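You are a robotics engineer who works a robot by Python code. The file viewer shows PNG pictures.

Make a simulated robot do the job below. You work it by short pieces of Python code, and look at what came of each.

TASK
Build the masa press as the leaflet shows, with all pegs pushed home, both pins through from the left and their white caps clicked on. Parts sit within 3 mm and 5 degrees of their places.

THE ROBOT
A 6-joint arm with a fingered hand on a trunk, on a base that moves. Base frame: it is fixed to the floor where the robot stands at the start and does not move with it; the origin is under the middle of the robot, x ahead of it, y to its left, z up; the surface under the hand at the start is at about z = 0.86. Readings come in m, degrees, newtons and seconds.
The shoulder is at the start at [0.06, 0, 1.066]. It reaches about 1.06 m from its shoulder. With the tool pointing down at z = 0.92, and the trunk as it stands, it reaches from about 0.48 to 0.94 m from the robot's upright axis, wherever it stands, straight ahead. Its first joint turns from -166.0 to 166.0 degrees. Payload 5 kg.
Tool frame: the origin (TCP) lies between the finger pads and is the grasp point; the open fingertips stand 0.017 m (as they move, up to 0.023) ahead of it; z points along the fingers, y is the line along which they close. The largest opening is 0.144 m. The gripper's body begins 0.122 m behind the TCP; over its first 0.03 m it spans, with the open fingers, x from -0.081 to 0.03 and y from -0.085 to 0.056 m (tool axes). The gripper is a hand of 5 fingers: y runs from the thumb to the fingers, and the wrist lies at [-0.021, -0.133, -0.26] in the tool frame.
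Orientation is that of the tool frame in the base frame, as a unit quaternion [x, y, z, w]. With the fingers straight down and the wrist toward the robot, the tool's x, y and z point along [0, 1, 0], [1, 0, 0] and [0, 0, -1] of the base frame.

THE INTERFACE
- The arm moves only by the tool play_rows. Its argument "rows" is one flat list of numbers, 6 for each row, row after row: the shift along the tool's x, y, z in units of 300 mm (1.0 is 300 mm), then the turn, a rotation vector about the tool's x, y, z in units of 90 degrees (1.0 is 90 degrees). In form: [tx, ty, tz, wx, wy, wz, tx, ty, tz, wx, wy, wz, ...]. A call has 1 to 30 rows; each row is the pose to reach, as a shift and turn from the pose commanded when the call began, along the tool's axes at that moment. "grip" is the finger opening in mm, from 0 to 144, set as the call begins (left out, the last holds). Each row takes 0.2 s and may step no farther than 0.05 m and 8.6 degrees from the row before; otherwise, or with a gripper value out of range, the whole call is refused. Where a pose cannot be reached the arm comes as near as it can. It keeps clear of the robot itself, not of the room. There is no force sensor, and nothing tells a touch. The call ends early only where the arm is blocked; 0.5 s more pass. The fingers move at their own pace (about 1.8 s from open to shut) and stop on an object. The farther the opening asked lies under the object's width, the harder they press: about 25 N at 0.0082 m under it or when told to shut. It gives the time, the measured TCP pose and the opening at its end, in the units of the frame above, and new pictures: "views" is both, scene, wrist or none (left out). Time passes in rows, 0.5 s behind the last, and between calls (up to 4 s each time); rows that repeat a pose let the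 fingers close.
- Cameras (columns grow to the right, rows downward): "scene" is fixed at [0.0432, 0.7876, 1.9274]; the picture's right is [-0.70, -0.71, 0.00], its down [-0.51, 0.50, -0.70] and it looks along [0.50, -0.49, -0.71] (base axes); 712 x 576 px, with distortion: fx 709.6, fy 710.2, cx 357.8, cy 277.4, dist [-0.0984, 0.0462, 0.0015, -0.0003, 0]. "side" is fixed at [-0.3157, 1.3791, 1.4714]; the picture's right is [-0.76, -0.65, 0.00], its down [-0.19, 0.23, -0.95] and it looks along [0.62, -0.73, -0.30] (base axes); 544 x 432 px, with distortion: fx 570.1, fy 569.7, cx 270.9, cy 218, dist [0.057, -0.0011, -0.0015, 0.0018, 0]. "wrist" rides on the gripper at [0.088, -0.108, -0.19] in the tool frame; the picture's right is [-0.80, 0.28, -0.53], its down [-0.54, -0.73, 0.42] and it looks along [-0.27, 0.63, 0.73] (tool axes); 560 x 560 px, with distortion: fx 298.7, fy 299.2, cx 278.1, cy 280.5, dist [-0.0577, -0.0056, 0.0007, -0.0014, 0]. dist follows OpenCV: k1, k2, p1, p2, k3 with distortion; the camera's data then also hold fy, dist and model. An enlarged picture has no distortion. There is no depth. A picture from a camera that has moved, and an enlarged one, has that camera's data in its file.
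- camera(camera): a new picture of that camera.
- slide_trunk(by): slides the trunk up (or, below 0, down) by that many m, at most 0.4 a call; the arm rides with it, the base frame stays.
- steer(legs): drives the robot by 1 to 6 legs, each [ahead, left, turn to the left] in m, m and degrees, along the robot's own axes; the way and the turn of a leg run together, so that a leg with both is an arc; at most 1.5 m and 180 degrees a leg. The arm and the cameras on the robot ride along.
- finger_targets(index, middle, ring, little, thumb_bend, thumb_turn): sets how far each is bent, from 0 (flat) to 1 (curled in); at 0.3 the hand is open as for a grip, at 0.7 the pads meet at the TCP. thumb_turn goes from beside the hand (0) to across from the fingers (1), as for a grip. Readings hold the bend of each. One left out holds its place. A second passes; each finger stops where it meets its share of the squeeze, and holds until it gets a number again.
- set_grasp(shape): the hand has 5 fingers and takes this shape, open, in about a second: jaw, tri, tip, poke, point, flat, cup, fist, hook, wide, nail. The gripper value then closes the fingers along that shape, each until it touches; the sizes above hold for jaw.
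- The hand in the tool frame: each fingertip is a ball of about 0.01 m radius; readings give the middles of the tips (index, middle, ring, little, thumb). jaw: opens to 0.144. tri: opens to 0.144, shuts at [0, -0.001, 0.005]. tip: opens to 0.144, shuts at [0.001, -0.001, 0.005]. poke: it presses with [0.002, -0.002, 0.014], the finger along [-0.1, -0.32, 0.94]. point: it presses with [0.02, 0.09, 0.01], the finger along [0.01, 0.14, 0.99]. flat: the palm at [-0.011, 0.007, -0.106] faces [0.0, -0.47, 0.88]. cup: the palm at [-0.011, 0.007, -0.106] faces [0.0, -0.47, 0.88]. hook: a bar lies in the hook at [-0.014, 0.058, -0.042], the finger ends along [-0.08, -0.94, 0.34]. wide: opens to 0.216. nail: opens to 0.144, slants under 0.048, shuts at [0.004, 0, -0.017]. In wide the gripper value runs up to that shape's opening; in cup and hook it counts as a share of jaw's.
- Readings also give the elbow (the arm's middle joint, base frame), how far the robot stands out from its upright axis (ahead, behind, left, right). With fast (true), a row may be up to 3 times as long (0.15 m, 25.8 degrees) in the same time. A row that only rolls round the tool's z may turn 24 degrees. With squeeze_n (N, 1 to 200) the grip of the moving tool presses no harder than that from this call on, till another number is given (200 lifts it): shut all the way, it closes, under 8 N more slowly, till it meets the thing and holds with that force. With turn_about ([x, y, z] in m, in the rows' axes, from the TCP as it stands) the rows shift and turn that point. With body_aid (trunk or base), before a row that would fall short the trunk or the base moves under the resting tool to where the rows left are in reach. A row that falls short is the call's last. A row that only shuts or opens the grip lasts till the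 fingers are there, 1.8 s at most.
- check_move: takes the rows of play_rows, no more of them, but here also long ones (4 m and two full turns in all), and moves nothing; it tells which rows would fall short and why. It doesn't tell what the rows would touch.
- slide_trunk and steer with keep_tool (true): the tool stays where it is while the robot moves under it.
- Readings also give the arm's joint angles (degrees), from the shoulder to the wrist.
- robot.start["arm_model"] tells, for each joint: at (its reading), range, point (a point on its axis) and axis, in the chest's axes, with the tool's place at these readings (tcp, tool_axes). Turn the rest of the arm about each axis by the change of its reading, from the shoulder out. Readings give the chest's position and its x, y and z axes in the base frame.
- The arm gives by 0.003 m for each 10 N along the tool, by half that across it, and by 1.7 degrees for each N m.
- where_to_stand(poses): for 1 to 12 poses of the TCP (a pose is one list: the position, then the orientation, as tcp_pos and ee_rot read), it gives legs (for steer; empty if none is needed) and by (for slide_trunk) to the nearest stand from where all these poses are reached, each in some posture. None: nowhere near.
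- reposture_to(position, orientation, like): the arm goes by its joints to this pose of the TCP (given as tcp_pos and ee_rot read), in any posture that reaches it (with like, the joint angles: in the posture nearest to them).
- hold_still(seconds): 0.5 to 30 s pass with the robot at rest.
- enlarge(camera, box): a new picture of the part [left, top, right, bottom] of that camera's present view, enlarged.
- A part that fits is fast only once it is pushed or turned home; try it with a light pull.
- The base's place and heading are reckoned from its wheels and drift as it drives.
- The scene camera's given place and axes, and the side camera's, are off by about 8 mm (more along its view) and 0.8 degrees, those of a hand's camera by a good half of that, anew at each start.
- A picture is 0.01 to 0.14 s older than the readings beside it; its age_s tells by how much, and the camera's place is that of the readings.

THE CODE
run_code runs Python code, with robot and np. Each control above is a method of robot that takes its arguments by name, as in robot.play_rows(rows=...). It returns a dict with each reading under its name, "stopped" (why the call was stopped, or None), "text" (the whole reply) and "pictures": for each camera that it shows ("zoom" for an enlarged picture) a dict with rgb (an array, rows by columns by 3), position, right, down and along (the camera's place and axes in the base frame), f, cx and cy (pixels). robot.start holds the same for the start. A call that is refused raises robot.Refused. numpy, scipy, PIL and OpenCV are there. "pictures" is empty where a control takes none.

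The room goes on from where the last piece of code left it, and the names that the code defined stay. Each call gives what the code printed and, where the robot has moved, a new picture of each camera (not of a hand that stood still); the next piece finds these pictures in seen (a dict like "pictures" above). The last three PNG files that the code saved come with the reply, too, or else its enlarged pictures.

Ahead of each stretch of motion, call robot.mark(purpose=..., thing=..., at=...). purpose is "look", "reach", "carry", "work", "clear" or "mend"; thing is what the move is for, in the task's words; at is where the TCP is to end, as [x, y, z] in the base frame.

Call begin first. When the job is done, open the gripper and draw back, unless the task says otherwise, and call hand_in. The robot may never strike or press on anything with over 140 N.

Request:
begin()

```text
The code runs in /workdir/runs/start0.
clock: 0.0
tcp_pos: [0.5468, -0.007, 1.1371]
ee_rot: [0.707, 0.707, 0.001, -0.001]
width: 0.1435
shape: jaw
bend: [0.3, 0.3, 0.3, 0.3, 0.3, 0.97]
fingertips: [[0.0085, 0.0815, 0.0046], [-0.0158, 0.0813, 0.0066], [-0.0386, 0.0829, 0.0008], [-0.0613, 0.08, -0.0258], [0.0003, -0.0828, 0.0034]]
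joint angles: [4.6, -15.5, 0.0, 113.8, -9.8, 52.3, -20.3]
elbow: [0.001, 0.0059, 1.4175]
trunk travel left (down, up): [-0.475, 0.115]
robot x, y, heading: [0.0013, -0.0024, 0.0]
stands out: [0.655, 0.319, 0.319, 0.319]
chest position: [0.0004, 0.0004, 1.0653]
chest axes: [[1.0, 0.0, -0.0004], [0.0, 1.0, -0.0004], [0.0004, 0.0004, 1.0]]
at 0 s; pictures: scene, wrist, side
```

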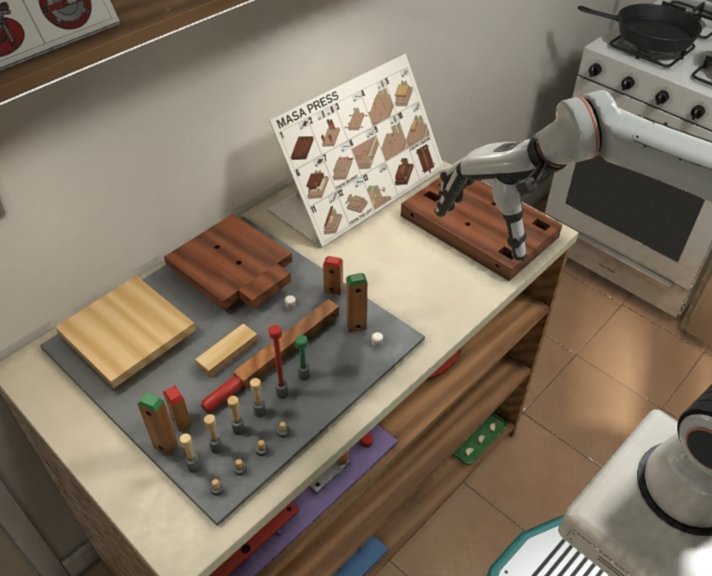

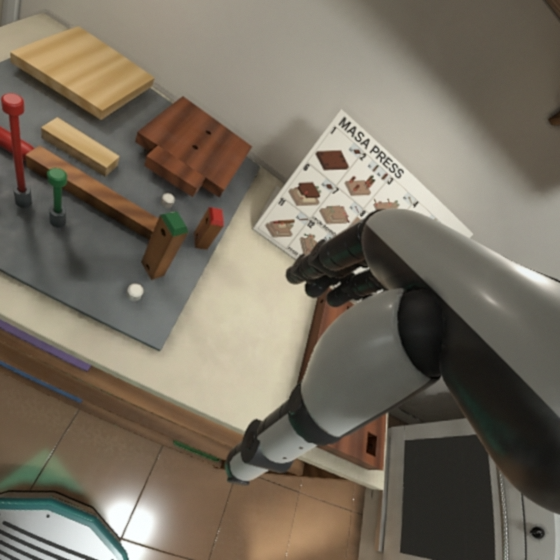

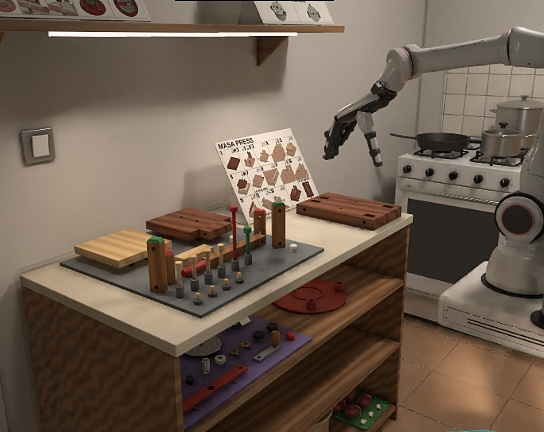

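```python
import os, json
print(os.getcwd()); print(robot.start.keys())
print(robot.start['arm_model'])
from PIL import Image
r=robot.enlarge(camera='scene', box=[265,45,455,255])
z=r['pictures']['zoom']; print(z['rgb'].shape, {k:v for k,v in z.items() if k!='rgb'})
print(r['text'])
for k,v in robot.start['pictures'].items(): print(k,{a:b for a,b in v.items() if a!='rgb'})
```

```text
/workdir/runs/start0
dict_keys(['stopped', 'text', 'clock', 'tcp_pos', 'ee_rot', 'width', 'shape', 'bend', 'fingertips', 'joint angles', 'elbow', 'trunk travel left (down, up)', 'robot x, y, heading', 'stands out', 'chest position', 'chest axes', 'pictures', 'arm_model'])
{'at': [4.63, -15.51, 0.0, 113.8, -9.84, 52.29, -20.3], 'range': [[-164.0, 164.0], [-84.0, 118.0], [0.0, 0.0], [2.0, 147.0], [-164.0, 164.0], [-164.0, 164.0], [-172.0, 172.0]], 'point': [[0.0596, -0.0003, -0.1714], [0.0595, -0.0004, 0.0003], [0.0312, 0.0019, 0.1025], [0.0027, 0.0041, 0.3516], [0.1378, -0.0069, 0.3714], [0.413, -0.0291, 0.3313], [0.4551, -0.0291, 0.2754]], 'axis': [[0.0004, 0.0004, -1.0], [0.0806, 0.9967, 0.0004], [0.0, 0.0, 0.0], [0.0806, 0.9967, 0.0004], [0.9864, -0.0797, -0.1437], [0.541, 0.8123, -0.2181], [0.6023, 0.0004, -0.7983]], 'slides': [False, False, False, False, False, False, False], 'tcp': [0.5465, -0.0077, 0.0712], 'tool_axes': [[-0.0001, 1.0, 0.0004], [1.0, 0.0001, 0.0006], [0.0006, 0.0004, -1.0]]}
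(577, 712, 3) {'position': array([0.0432, 0.7876, 1.9274]), 'right': array([-0.6996, -0.7146,  0.    ]), 'down': array([-0.509 ,  0.4983, -0.7019]), 'along': array([ 0.5016, -0.491 , -0.7123]), 'f': 1923.4, 'cx': 349.7, 'cy': 637.9, 'age_s': 0.038}
2.71 times; it has an f, cx and cy of its own
scene {'position': array([0.0432, 0.7876, 1.9274]), 'right': array([-0.6996, -0.7146,  0.    ]), 'down': array([-0.509 ,  0.4983, -0.7019]), 'along': array([ 0.5016, -0.491 , -0.7123]), 'f': 709.6, 'cx': 357.8, 'cy': 277.4, 'fy': 710.2, 'dist': array([-0.0984,  0.0462,  0.0015, -0.0003,  0.    ]), 'model': 'radial', 'age_s': 0.038}
wrist {'position': array([0.4397, 0.0796, 1.3248]), 'right': array([ 0.2842, -0.7954,  0.5354]), 'down': array([-0.7259, -0.5433, -0.4218]), 'along': array([ 0.6263, -0.2687, -0.7318]), 'f': 298.7, 'cx': 278.1, 'cy': 280.5, 'fy': 299.2, 'dist': array([-0.0577, -0.0056,  0.0007, -0.0014,  0.    ]), 'model': 'radial', 'age_s': 0.023}
side {'position': array([-0.3157,  1.3791,  1.4714]), 'right': array([-0.7625, -0.647 ,  0.    ]), 'down': array([-0.1937,  0.2283, -0.9541]), 'along': array([ 0.6173, -0.7275, -0.2994]), 'f': 570.1, 'cx': 270.9, 'cy': 218.0, 'fy': 569.7, 'dist': array([ 0.057 , -0.0011, -0.0015,  0.0018,  0.    ]), 'model': 'radial', 'age_s': 0.044}
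at 0 s; pictures: 002_zoom.png
```

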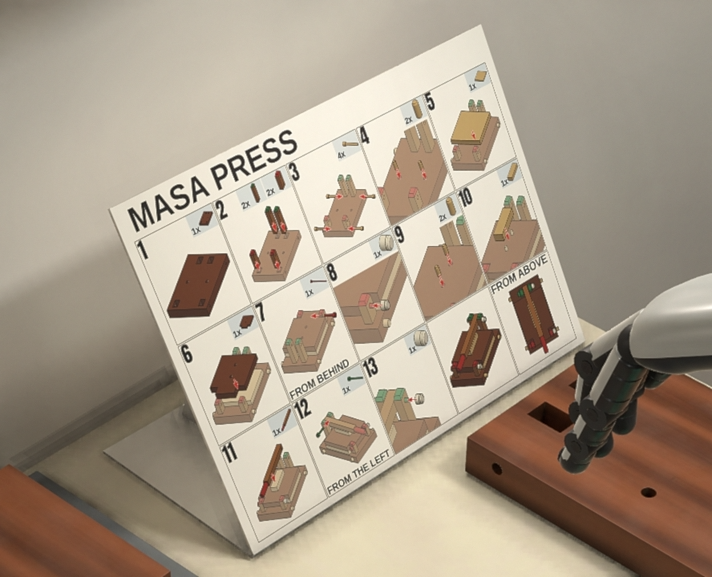

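```python
import cv2
def zoom(cam, box):
    return robot.enlarge(camera=cam, box=[float(b) for b in box])['pictures']['zoom']
def save(a,name):
    Image.fromarray(np.ascontiguousarray(a)).save(name)
def proj(c,P):
    P=np.atleast_2d(np.array(P,float))-c['position']
    x=P@c['right']; y=P@c['down']; z=P@c['along']
    x=x/z;y=y/z
    if 'dist' in c:
        k1,k2,p1,p2,k3=c['dist']; r2=x*x+y*y
        f=1+k1*r2+k2*r2**2+k3*r2**3
        x,y=x*f+2*p1*x*y+p2*(r2+2*x*x), y*f+p1*(r2+2*y*y)+2*p2*x*y
    return np.stack([c['f']*x+c['cx'], c.get('fy',c['f'])*y+c['cy']],1)
def ray(c,uv):
    uv=np.atleast_2d(np.array(uv,float))
    if 'dist' in c:
        K=np.array([[c['f'],0,c['cx']],[0,c.get('fy',c['f']),c['cy']],[0,0,1]])
        n=cv2.undistortPointsIter(uv.reshape(-1,1,2),K,np.array(c['dist']),None,None,(3,50,1e-9)).reshape(-1,2)
    else:
        n=np.stack([(uv[:,0]-c['cx'])/c['f'],(uv[:,1]-c['cy'])/c['f']],1)
    d=n[:,:1]*c['right']+n[:,1:]*c['down']+c['along']
    return d/np.linalg.norm(d,axis=1,keepdims=True)
def onz(c,uv,z):
    d=ray(c,uv); t=(z-c['position'][2])/d[:,2]
    return c['position']+d*t[:,None]
z0=z
# leaflet corners in z0
cor=np.array([[109,208],[481,25],[583,343],[250,555]],float)
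W,H=2400,1700
Hm=cv2.getPerspectiveTransform(np.float32([[0,0],[W,0],[W,H],[0,H]]),np.float32(cor))
gx,gy=np.meshgrid(np.arange(W),np.arange(H))
pts=cv2.perspectiveTransform(np.stack([gx,gy],-1).astype(np.float32).reshape(-1,1,2),Hm).reshape(H,W,2)
nx=(pts[...,0]-z0['cx'])/z0['f']; ny=(pts[...,1]-z0['cy'])/z0['f']
acc=np.zeros((H,W,3)); wt=np.zeros((H,W))
for bx in [(265,95),(335,45),(350,110),(290,160),(310,100),(330,150)]:
    zz=zoom('scene',[bx[0],bx[1],bx[0]+116,bx[1]+94])
    u=(nx*zz['f']+zz['cx']).astype(np.float32); v=(ny*zz['f']+zz['cy']).astype(np.float32)
    im=cv2.remap(zz['rgb'],u,v,cv2.INTER_CUBIC)
    m=(u>2)&(v>2)&(u<zz['rgb'].shape[1]-3)&(v<zz['rgb'].shape[0]-3)
    acc[m]+=im[m]; wt[m]+=1
leaf=(acc/np.maximum(wt,1)[...,None]).astype(np.uint8)
save(leaf[150:750,:],'l1.png');save(leaf[650:1220,:],'l2.png');save(leaf[1120:,:],'l3.png')
```

```text
at 0 s; pictures: none, as the robot has not moved
```

View /workdir/runs/start0/l1.png

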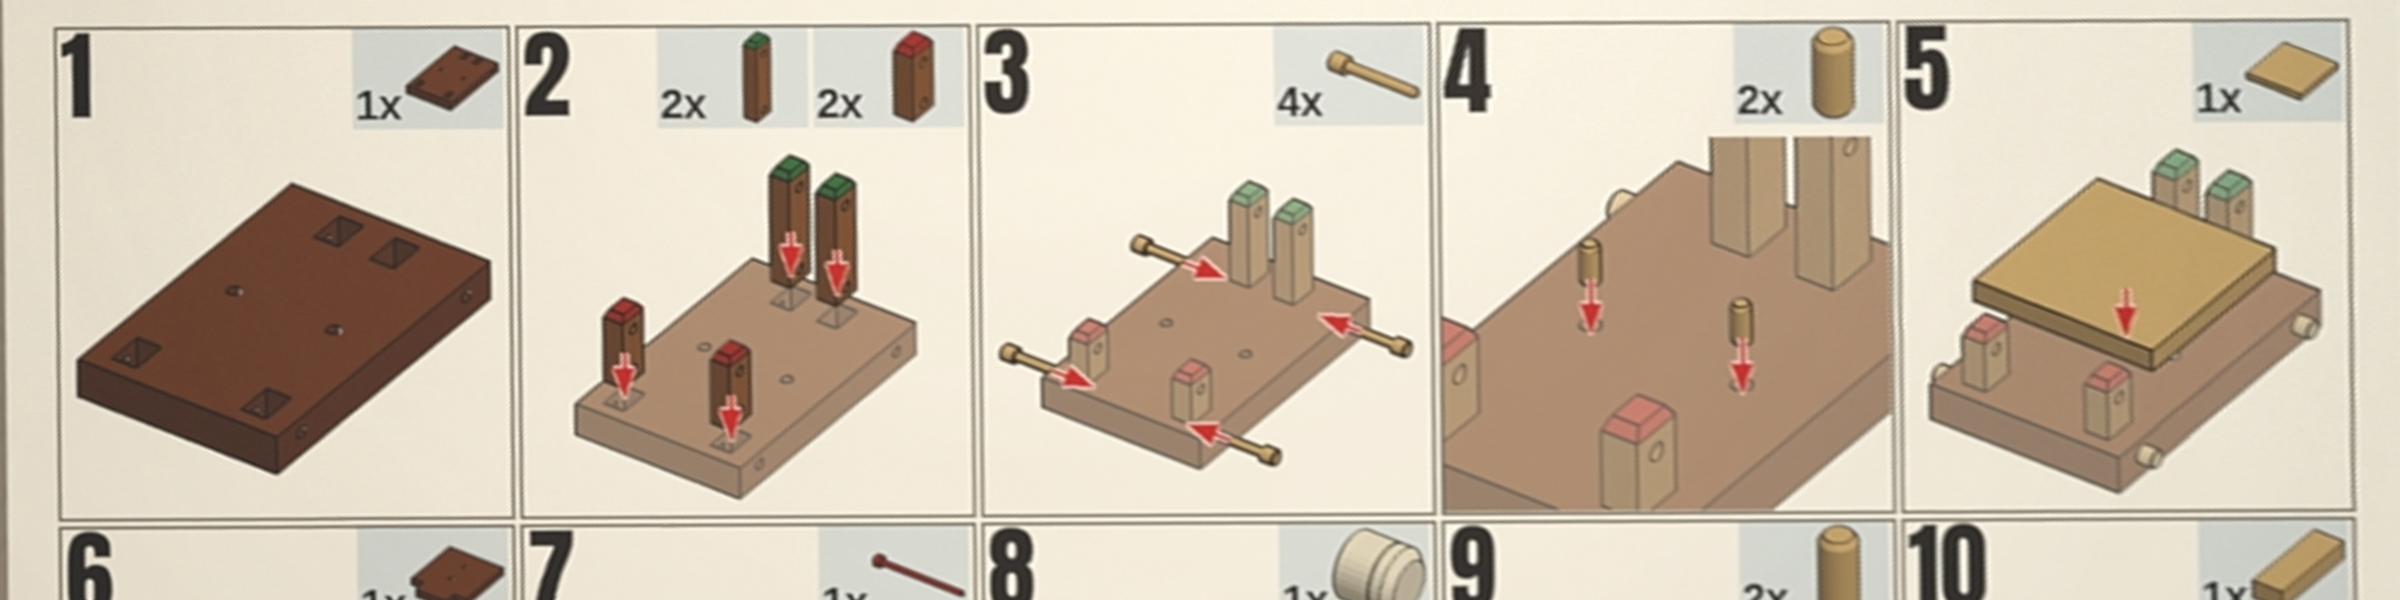

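View /workdir/runs/start0

```text
11M	/workdir/runs/start0
1.2M	/workdir/runs/start0/l1.png
1.2M	/workdir/runs/start0/l2.png
1.2M	/workdir/runs/start0/l3.png
4.0K	/workdir/runs/start0/now.json
6.2M	/workdir/runs/start0/pics
4.0K	/workdir/runs/start0/pics/000_scene.json
544K	/workdir/runs/start0/pics/000_scene.png
4.0K	/workdir/runs/start0/pics/000_side.json
320K	/workdir/runs/start0/pics/000_side.png
4.0K	/workdir/runs/start0/pics/000_wrist.json
392K	/workdir/runs/start0/pics/000_wrist.png
4.0K	/workdir/runs/start0/pics/001_scene.json
544K	/workdir/runs/start0/pics/001_scene.png
4.0K	/workdir/runs/start0/pics/001_side.json
320K	/workdir/runs/start0/pics/001_side.png
4.0K	/workdir/runs/start0/pics/001_wrist.json
388K	/workdir/runs/start0/pics/001_wrist.png
4.0K	/workdir/runs/start0/pics/002_zoom.json
532K	/workdir/runs/start0/pics/002_zoom.png
4.0K	/workdir/runs/start0/pics/003_zoom.json
544K	/workdir/runs/start0/pics/003_zoom.png
4.0K	/workdir/runs/start0/pics/004_zoom.json
484K	/workdir/runs/start0/pics/004_zoom.png
4.0K	/workdir/runs/start0/pics/005_zoom.json
548K	/workdir/runs/start0/pics/005_zoom.png
4.0K	/workdir/runs/start0/pics/006_zoom.json
532K	/workdir/runs/start0/pics/006_zoom.png
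4.0K	/workdir/runs/start0/pics/007_zoom.json
576K	/workdir/runs/start0/pics/007_zoom.png
4.0K	/workdir/runs/start0/pics/008_zoom.json
544K	/workdir/runs/start0/pics/008_zoom.png
0	/workdir/runs/start0/printed.txt
```

View /workdir/runs/start0/l2.png

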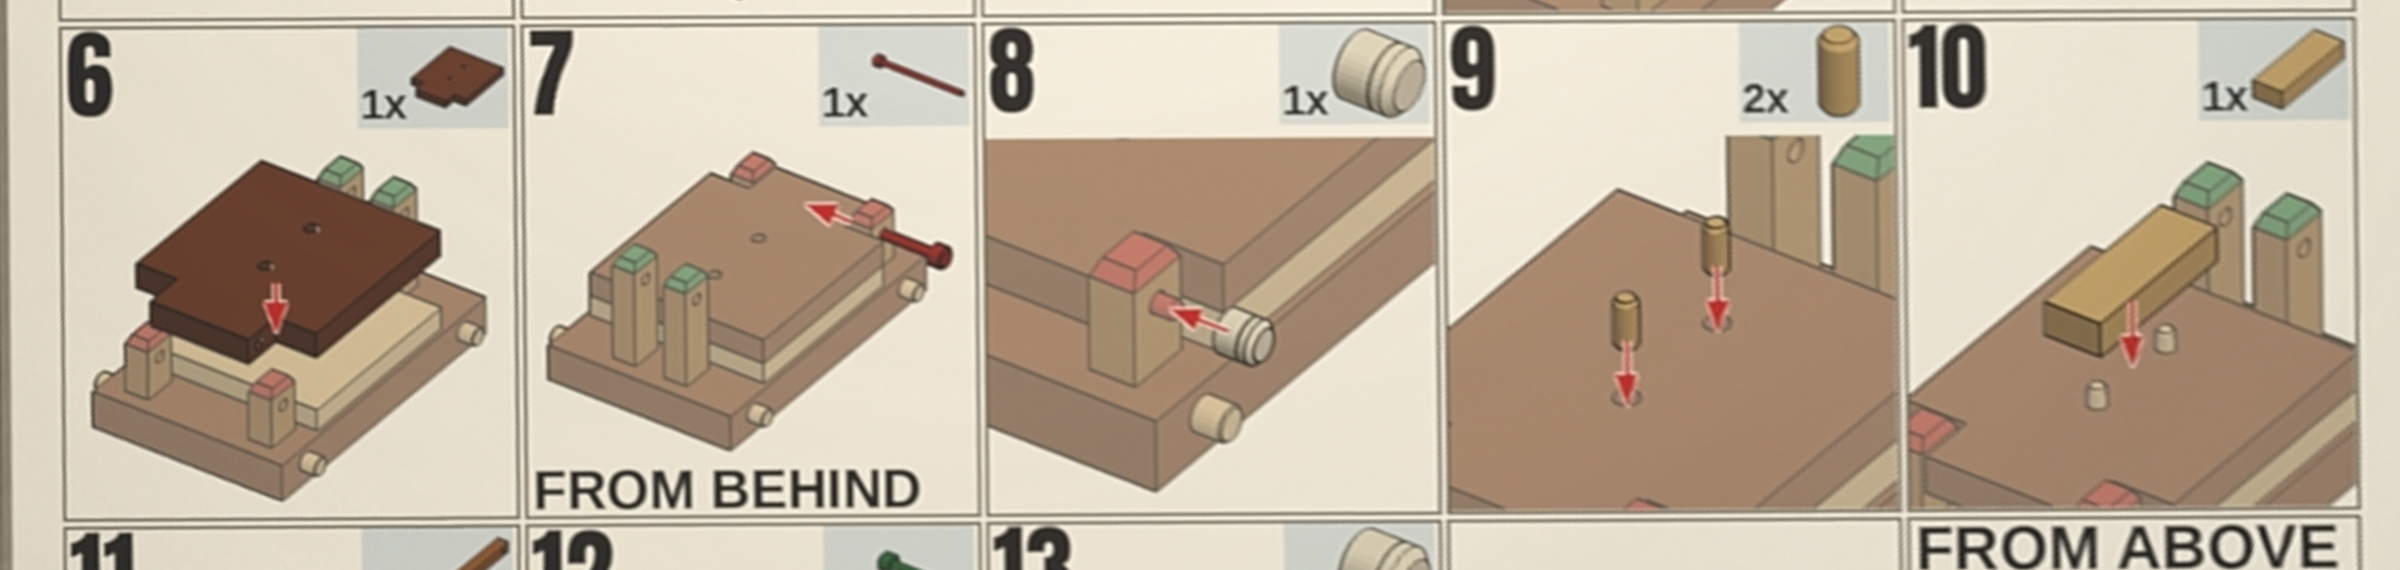

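View /workdir/runs/start0/l3.png

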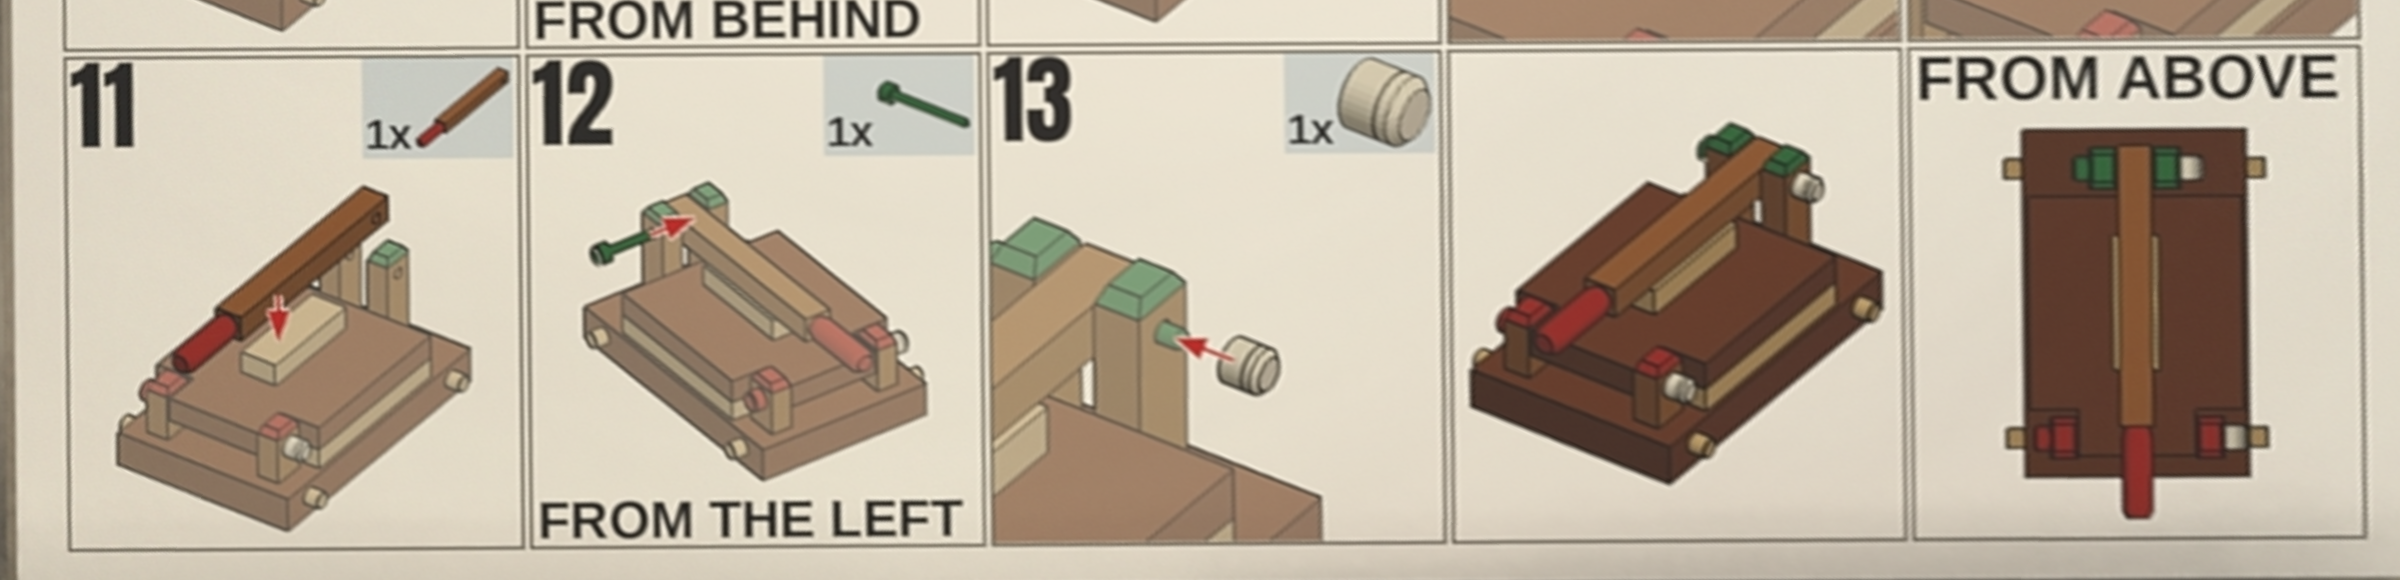

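```python
Z={}
Z['base']=zoom('scene',[390,150,590,300])
Z['mat1']=zoom('scene',[130,350,340,520])
Z['mat2']=zoom('scene',[230,230,430,400])
```

```text
at 0 s; pictures: 009_zoom.png, 010_zoom.png, 011_zoom.png
```

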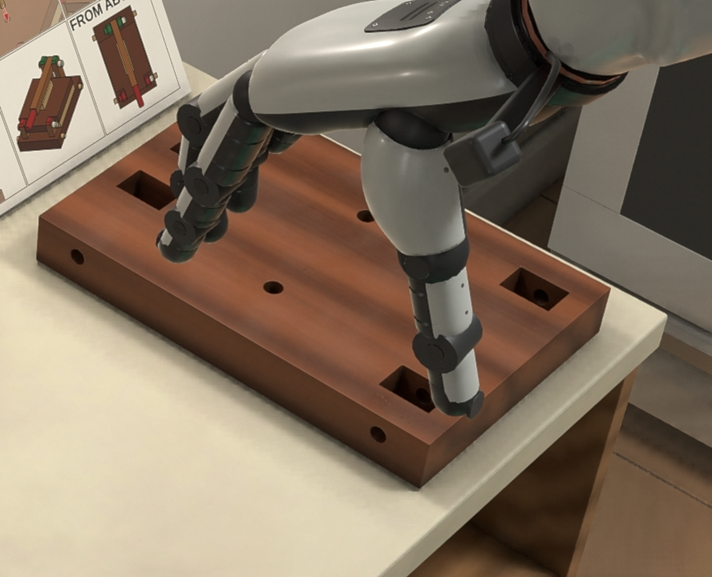

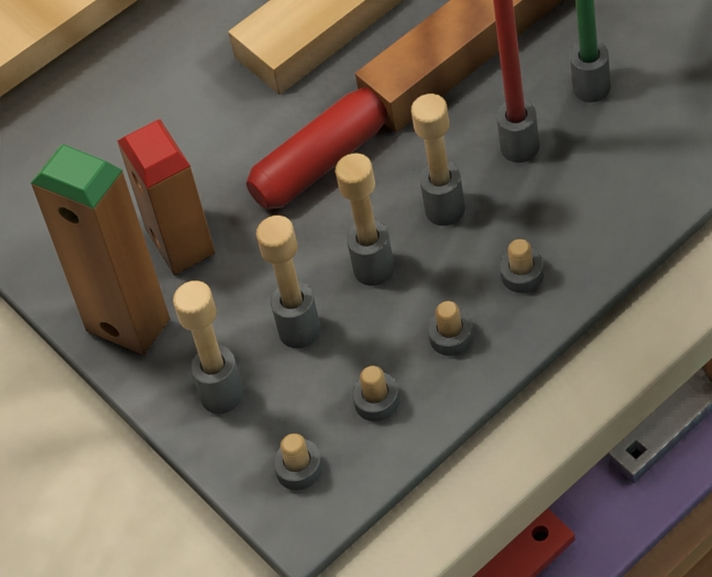

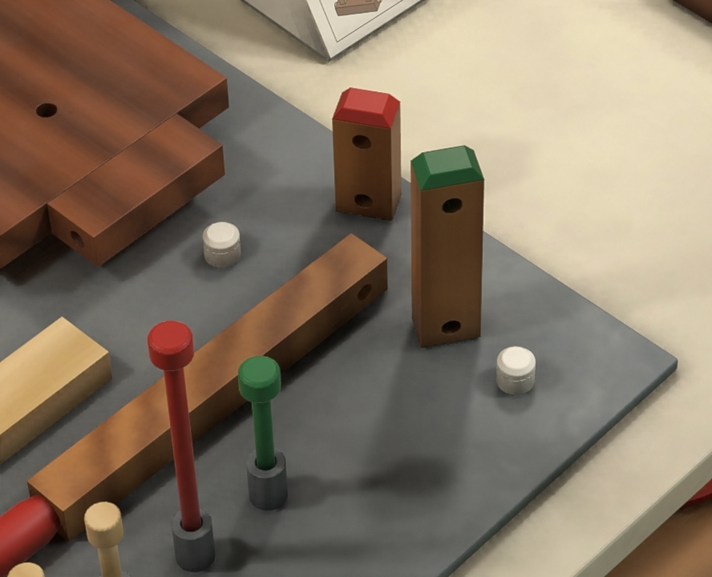

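```python
Z['mat3']=zoom('scene',[40,200,310,420])
Z['s1']=zoom('side',[130,185,310,325])
Z['s2']=zoom('side',[280,150,430,260])
```

```text
at 0 s; pictures: 012_zoom.png, 013_zoom.png, 014_zoom.png
```

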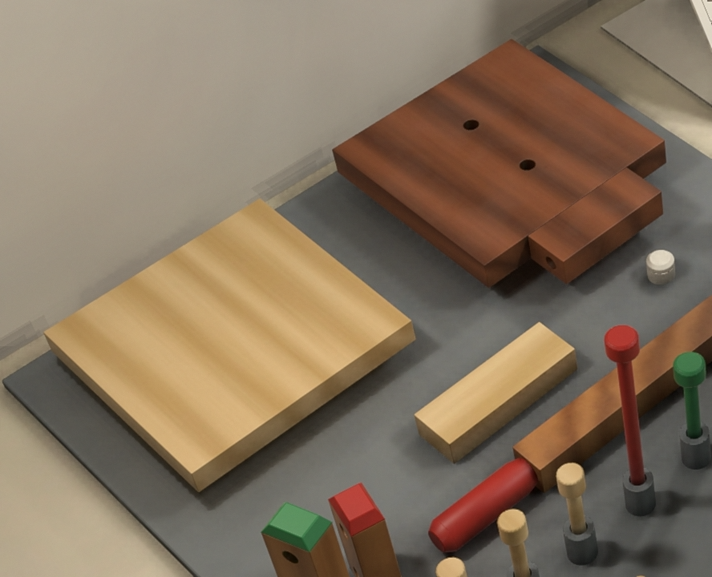

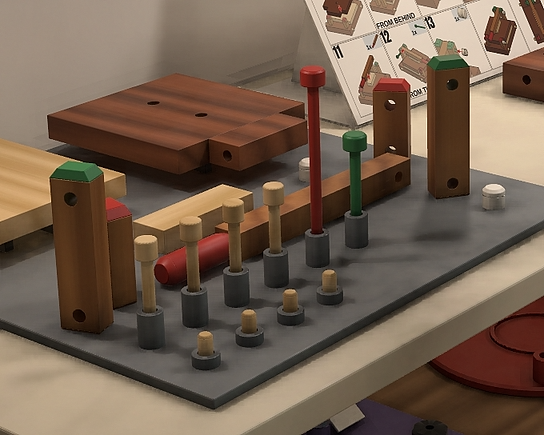

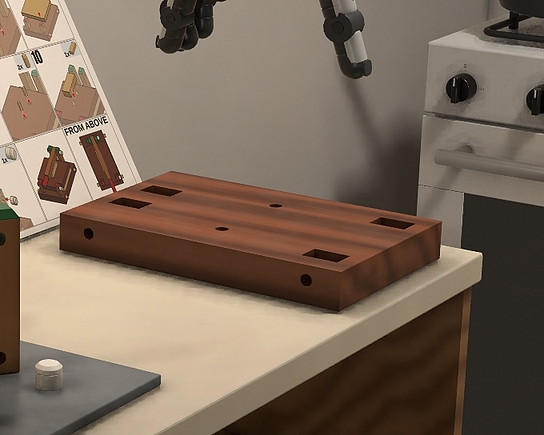

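```python
np.set_printoptions(precision=4,suppress=True,linewidth=160)
def tri(obs):
    A=np.zeros((3,3));b=np.zeros(3)
    for c,uv in obs:
        d=ray(c,uv)[0]; M=np.eye(3)-np.outer(d,d); A+=M;b+=M@c['position']
    p=np.linalg.solve(A,b)
    return p,[np.linalg.norm(np.cross(ray(c,uv)[0],p-c['position'])) for c,uv in obs]
for n,a,b in [('base top FL',(429,446),(339,273)),('base top BL',(39,217),(60,213)),('base top FR',(609,288),(442,221)),('bot FL',(420,488),(339,309)),('bot BL',(37,261),(59,249)),('hole L',(273,287),(222,228)),('hole R',(365,216),(276,206)),('side hole F',(378,435),(306,280)),('side hole B',(77,257),(89,234))]:
    print(n,*tri([(Z['base'],a),(Z['s2'],b)]))
print('table',onz(Z['base'],[(667,315),(365,570),(185,62)],0.86))
for n,k,a,b in [('green1 top','mat2',(446,157),(449,57)),('red1 top','mat2',(367,99),(392,80)),('cap1','mat2',(516,358),(493,189)),('cap2','mat2',(221,233),(306,161)),('redpin','mat2',(171,336),(313,70)),('greenpin','mat2',(260,370),(355,135)),('green2','mat1',(78,167),(76,167)),('red2','mat1',(153,142),(112,203)),
  ('peg1','mat1',(194,296),(146,240)),('peg2','mat1',(276,231),(190,220)),('peg3','mat1',(355,168),(233,202)),('peg4','mat1',(430,108),(273,185)),
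  ('d1','mat1',(293,443),(205,334)),('d2','mat1',(372,375),(249,312)),('d3','mat1',(447,309),(290,291)),('d4','mat1',(519,247),(329,272)),
  ('lidh1','mat3',(471,125),(153,102)),('lidh2','mat3',(527,165),(200,114))]:
    print(n,*tri([(Z[k],a),(Z['s1'],b)]))
S=robot.start['pictures']
print('mat',onz(S['scene'],[(41,345),(219,522),(424,338),(243,213)],0.866))
print('plate',onz(Z['mat3'],[(45,333),(261,199),(413,322),(196,474)],0.90))
print('lid',onz(Z['mat3'],[(333,150),(512,40),(665,142),(487,265)],0.905))
print('block',onz(Z['mat3'],[(415,416),(541,322),(576,349),(451,445)],0.886))
print('lever',onz(Z['mat2'],[(352,234),(387,259),(28,483),(62,512)],0.891))
print('leaflet',onz(z0,[(250,555),(583,343),(104,454)],0.86))
```

```text
base top FL [ 0.5498 -0.1415  0.9244] [np.float64(0.0009919246855850453), np.float64(0.0009919246855852907)]
base top BL [ 0.8463 -0.13    0.9258] [np.float64(0.001807291884738709), np.float64(0.0018072918847386408)]
base top FR [ 0.5516 -0.3259  0.9301] [np.float64(0.0009377201207167177), np.float64(0.0009377201207166643)]
bot FL [ 0.5478 -0.1399  0.8922] [np.float64(0.00015214441417788976), np.float64(0.0001521444141780678)]
bot BL [ 0.8459 -0.1294  0.8902] [np.float64(0.0022182834483718975), np.float64(0.0022182834483719244)]
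hole L [ 0.6983 -0.1821  0.9276] [np.float64(0.000789977901762005), np.float64(0.0007899779017619315)]
hole R [ 0.6999 -0.2758  0.9283] [np.float64(2.2750780630047783e-05), np.float64(2.2750780630010107e-05)]
side hole F [ 0.5819 -0.1397  0.9117] [np.float64(0.00032707551053803613), np.float64(0.0003270755105382519)]
side hole B [ 0.8142 -0.1326  0.9107] [np.float64(0.0011386954623029575), np.float64(0.0011386954623027552)]
table [[ 0.547  -0.4081  0.86  ]
 [ 0.5452 -0.0924  0.86  ]
 [ 0.9433 -0.394   0.86  ]]
green1 top [0.6824 0.1669 1.0265] [np.float64(0.0012289458372357206), np.float64(0.001228945837235958)]
red1 top [0.7837 0.1324 0.9763] [np.float64(0.002164617955402457), np.float64(0.0021646179554023846)]
cap1 [0.6288 0.1654 0.9062] [np.float64(0.00129236585432459), np.float64(0.0012923658543246793)]
cap2 [0.817  0.2218 0.9061] [np.float64(0.0037501279069080793), np.float64(0.0037501279069079995)]
redpin [0.6647 0.3676 1.0613] [np.float64(0.002476282294049023), np.float64(0.0024762822940487253)]
greenpin [0.6668 0.3147 0.9895] [np.float64(0.0020084206452212223), np.float64(0.002008420645221132)]
green2 [0.7219 0.5773 1.0172] [np.float64(0.0031021523783058345), np.float64(0.0031021523783060717)]
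red2 [0.7423 0.5301 0.9691] [np.float64(0.0007835188342612491), np.float64(0.000783518834261287)]
peg1 [0.6562 0.5667 0.9697] [np.float64(0.0019227706911130378), np.float64(0.0019227706911131611)]
peg2 [0.6575 0.519  0.9718] [np.float64(0.002340467714432208), np.float64(0.002340467714432415)]
peg3 [0.6593 0.4703 0.9727] [np.float64(0.0022231134634252553), np.float64(0.002223113463425438)]
peg4 [0.6613 0.4222 0.9737] [np.float64(0.0022848041972999794), np.float64(0.0022848041973002877)]
d1 [0.596  0.5643 0.9073] [np.float64(0.0012963806544270206), np.float64(0.0012963806544269213)]
d2 [0.5978 0.5158 0.9086] [np.float64(0.0012501383002897193), np.float64(0.0012501383002897553)]
d3 [0.6003 0.4673 0.9097] [np.float64(0.0012781225893300143), np.float64(0.0012781225893300733)]
d4 [0.6026 0.419  0.9101] [np.float64(0.0012839090841854058), np.float64(0.0012839090841853741)]
lidh1 [1.0106 0.2508 0.9351] [np.float64(0.0031170208406225983), np.float64(0.003117020840622983)]
lidh2 [0.9428 0.2471 0.9351] [np.float64(0.0031003856089486803), np.float64(0.003100385608948448)]
mat [[1.0916 0.6273 0.866 ]
 [0.5563 0.593  0.866 ]
 [0.583  0.0795 0.866 ]
 [1.1261 0.0995 0.866 ]]
plate [[1.0787 0.59   0.9   ]
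 [1.0881 0.4006 0.9   ]
 [0.8975 0.3896 0.9   ]
 [0.8877 0.5772 0.9   ]]
lid [[1.0908 0.3306 0.905 ]
 [1.0993 0.1433 0.905 ]
 [0.9099 0.1324 0.905 ]
 [0.9014 0.3179 0.905 ]]
block [[0.8344 0.4352 0.886 ]
 [0.8418 0.3153 0.886 ]
 [0.8026 0.3131 0.886 ]
 [0.7951 0.432  0.886 ]]
lever [[0.7704 0.1569 0.891 ]
 [0.7416 0.1558 0.891 ]
 [0.7583 0.4043 0.891 ]
 [0.7304 0.4031 0.891 ]]
leaflet [[ 0.9193  0.0435  0.86  ]
 [ 0.9166 -0.367   0.86  ]
 [ 1.1014  0.0475  0.86  ]]
at 0 s; pictures: none, as the robot has not moved
```

```python
import time, pickle
from scipy.spatial.transform import Rotation as Rot
SZ={'scene':(712,576),'side':(544,432),'wrist':(560,560)}
def mosaic(cam,box,s):
    W,H=SZ[cam]; tw,th=W/s,H/s
    l,t,r,b=box
    nx=max(1,int(np.ceil((r-l-tw)/(tw*0.9)))+1); ny=max(1,int(np.ceil((b-t-th)/(th*0.9)))+1)
    xs=np.linspace(l,r-tw,nx) if nx>1 else [min(max(0,(l+r-tw)/2),W-tw)]
    ys=np.linspace(t,b-th,ny) if ny>1 else [min(max(0,(t+b-th)/2),H-th)]
    T=[zoom(cam,[x,y,x+tw,y+th]) for y in ys for x in xs]
    F=S[cam]['f']*s
    ex=np.array([[(0-z['cx'])/z['f'],(0-z['cy'])/z['f'],(z['rgb'].shape[1]-1-z['cx'])/z['f'],(z['rgb'].shape[0]-1-z['cy'])/z['f']] for z in T])
    x0,y0=ex[:,0].min(),ex[:,1].min(); x1,y1=ex[:,2].max(),ex[:,3].max()
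    Wm,Hm=int((x1-x0)*F),int((y1-y0)*F); cx,cy=-x0*F,-y0*F
    acc=np.zeros((Hm,Wm,3),np.float32); wt=np.zeros((Hm,Wm),np.float32)
    for z in T:
        k=F/z['f']; M=np.array([[k,0,cx-k*z['cx']],[0,k,cy-k*z['cy']]])
        h,w=z['rgb'].shape[:2]
        ww=np.minimum(np.minimum(np.arange(w),np.arange(w)[::-1])[None,:],np.minimum(np.arange(h),np.arange(h)[::-1])[:,None]).astype(np.float32).clip(0,30)
        a=cv2.warpAffine(z['rgb'].astype(np.float32),M,(Wm,Hm),flags=cv2.INTER_CUBIC,borderMode=cv2.BORDER_REPLICATE); w2=cv2.warpAffine(ww,M,(Wm,Hm))
        acc+=a*w2[...,None]; wt+=w2
    out={k:T[0][k] for k in ('position','right','down','along')}
    out.update(rgb=(acc/np.maximum(wt,1e-3)[...,None]).clip(0,255).astype(np.uint8),f=F,cx=cx,cy=cy,cam=cam)
    return out
t=time.time()
M0={}
M0['wrist']=mosaic('wrist',[0,0,560,560],3); print(time.time()-t)
M0['scene']=mosaic('scene',[30,45,600,540],4); print(time.time()-t)
M0['side']=mosaic('side',[20,60,430,350],5); print(time.time()-t)
for k in M0: print(k,M0[k]['rgb'].shape); save(M0[k]['rgb'],f'm0_{k}.png')
print(repr(robot.start['tcp_pos']),repr(robot.start['ee_rot']))
print(onz(S['scene'],[(540,530),(490,570)],0.3))
```

```text
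20.231262922286987
42.42024779319763
59.8816442489624
wrist (2152, 2129, 3)
scene (2038, 2340, 3)
side (1448, 2035, 3)
[0.5468, -0.007, 1.1371] [0.707, 0.707, 0.001, -0.001]
[[ 0.2704 -0.0506  0.3   ]
 [ 0.2948  0.1121  0.3   ]]
at 0 s; pictures: none, as the robot has not moved
```

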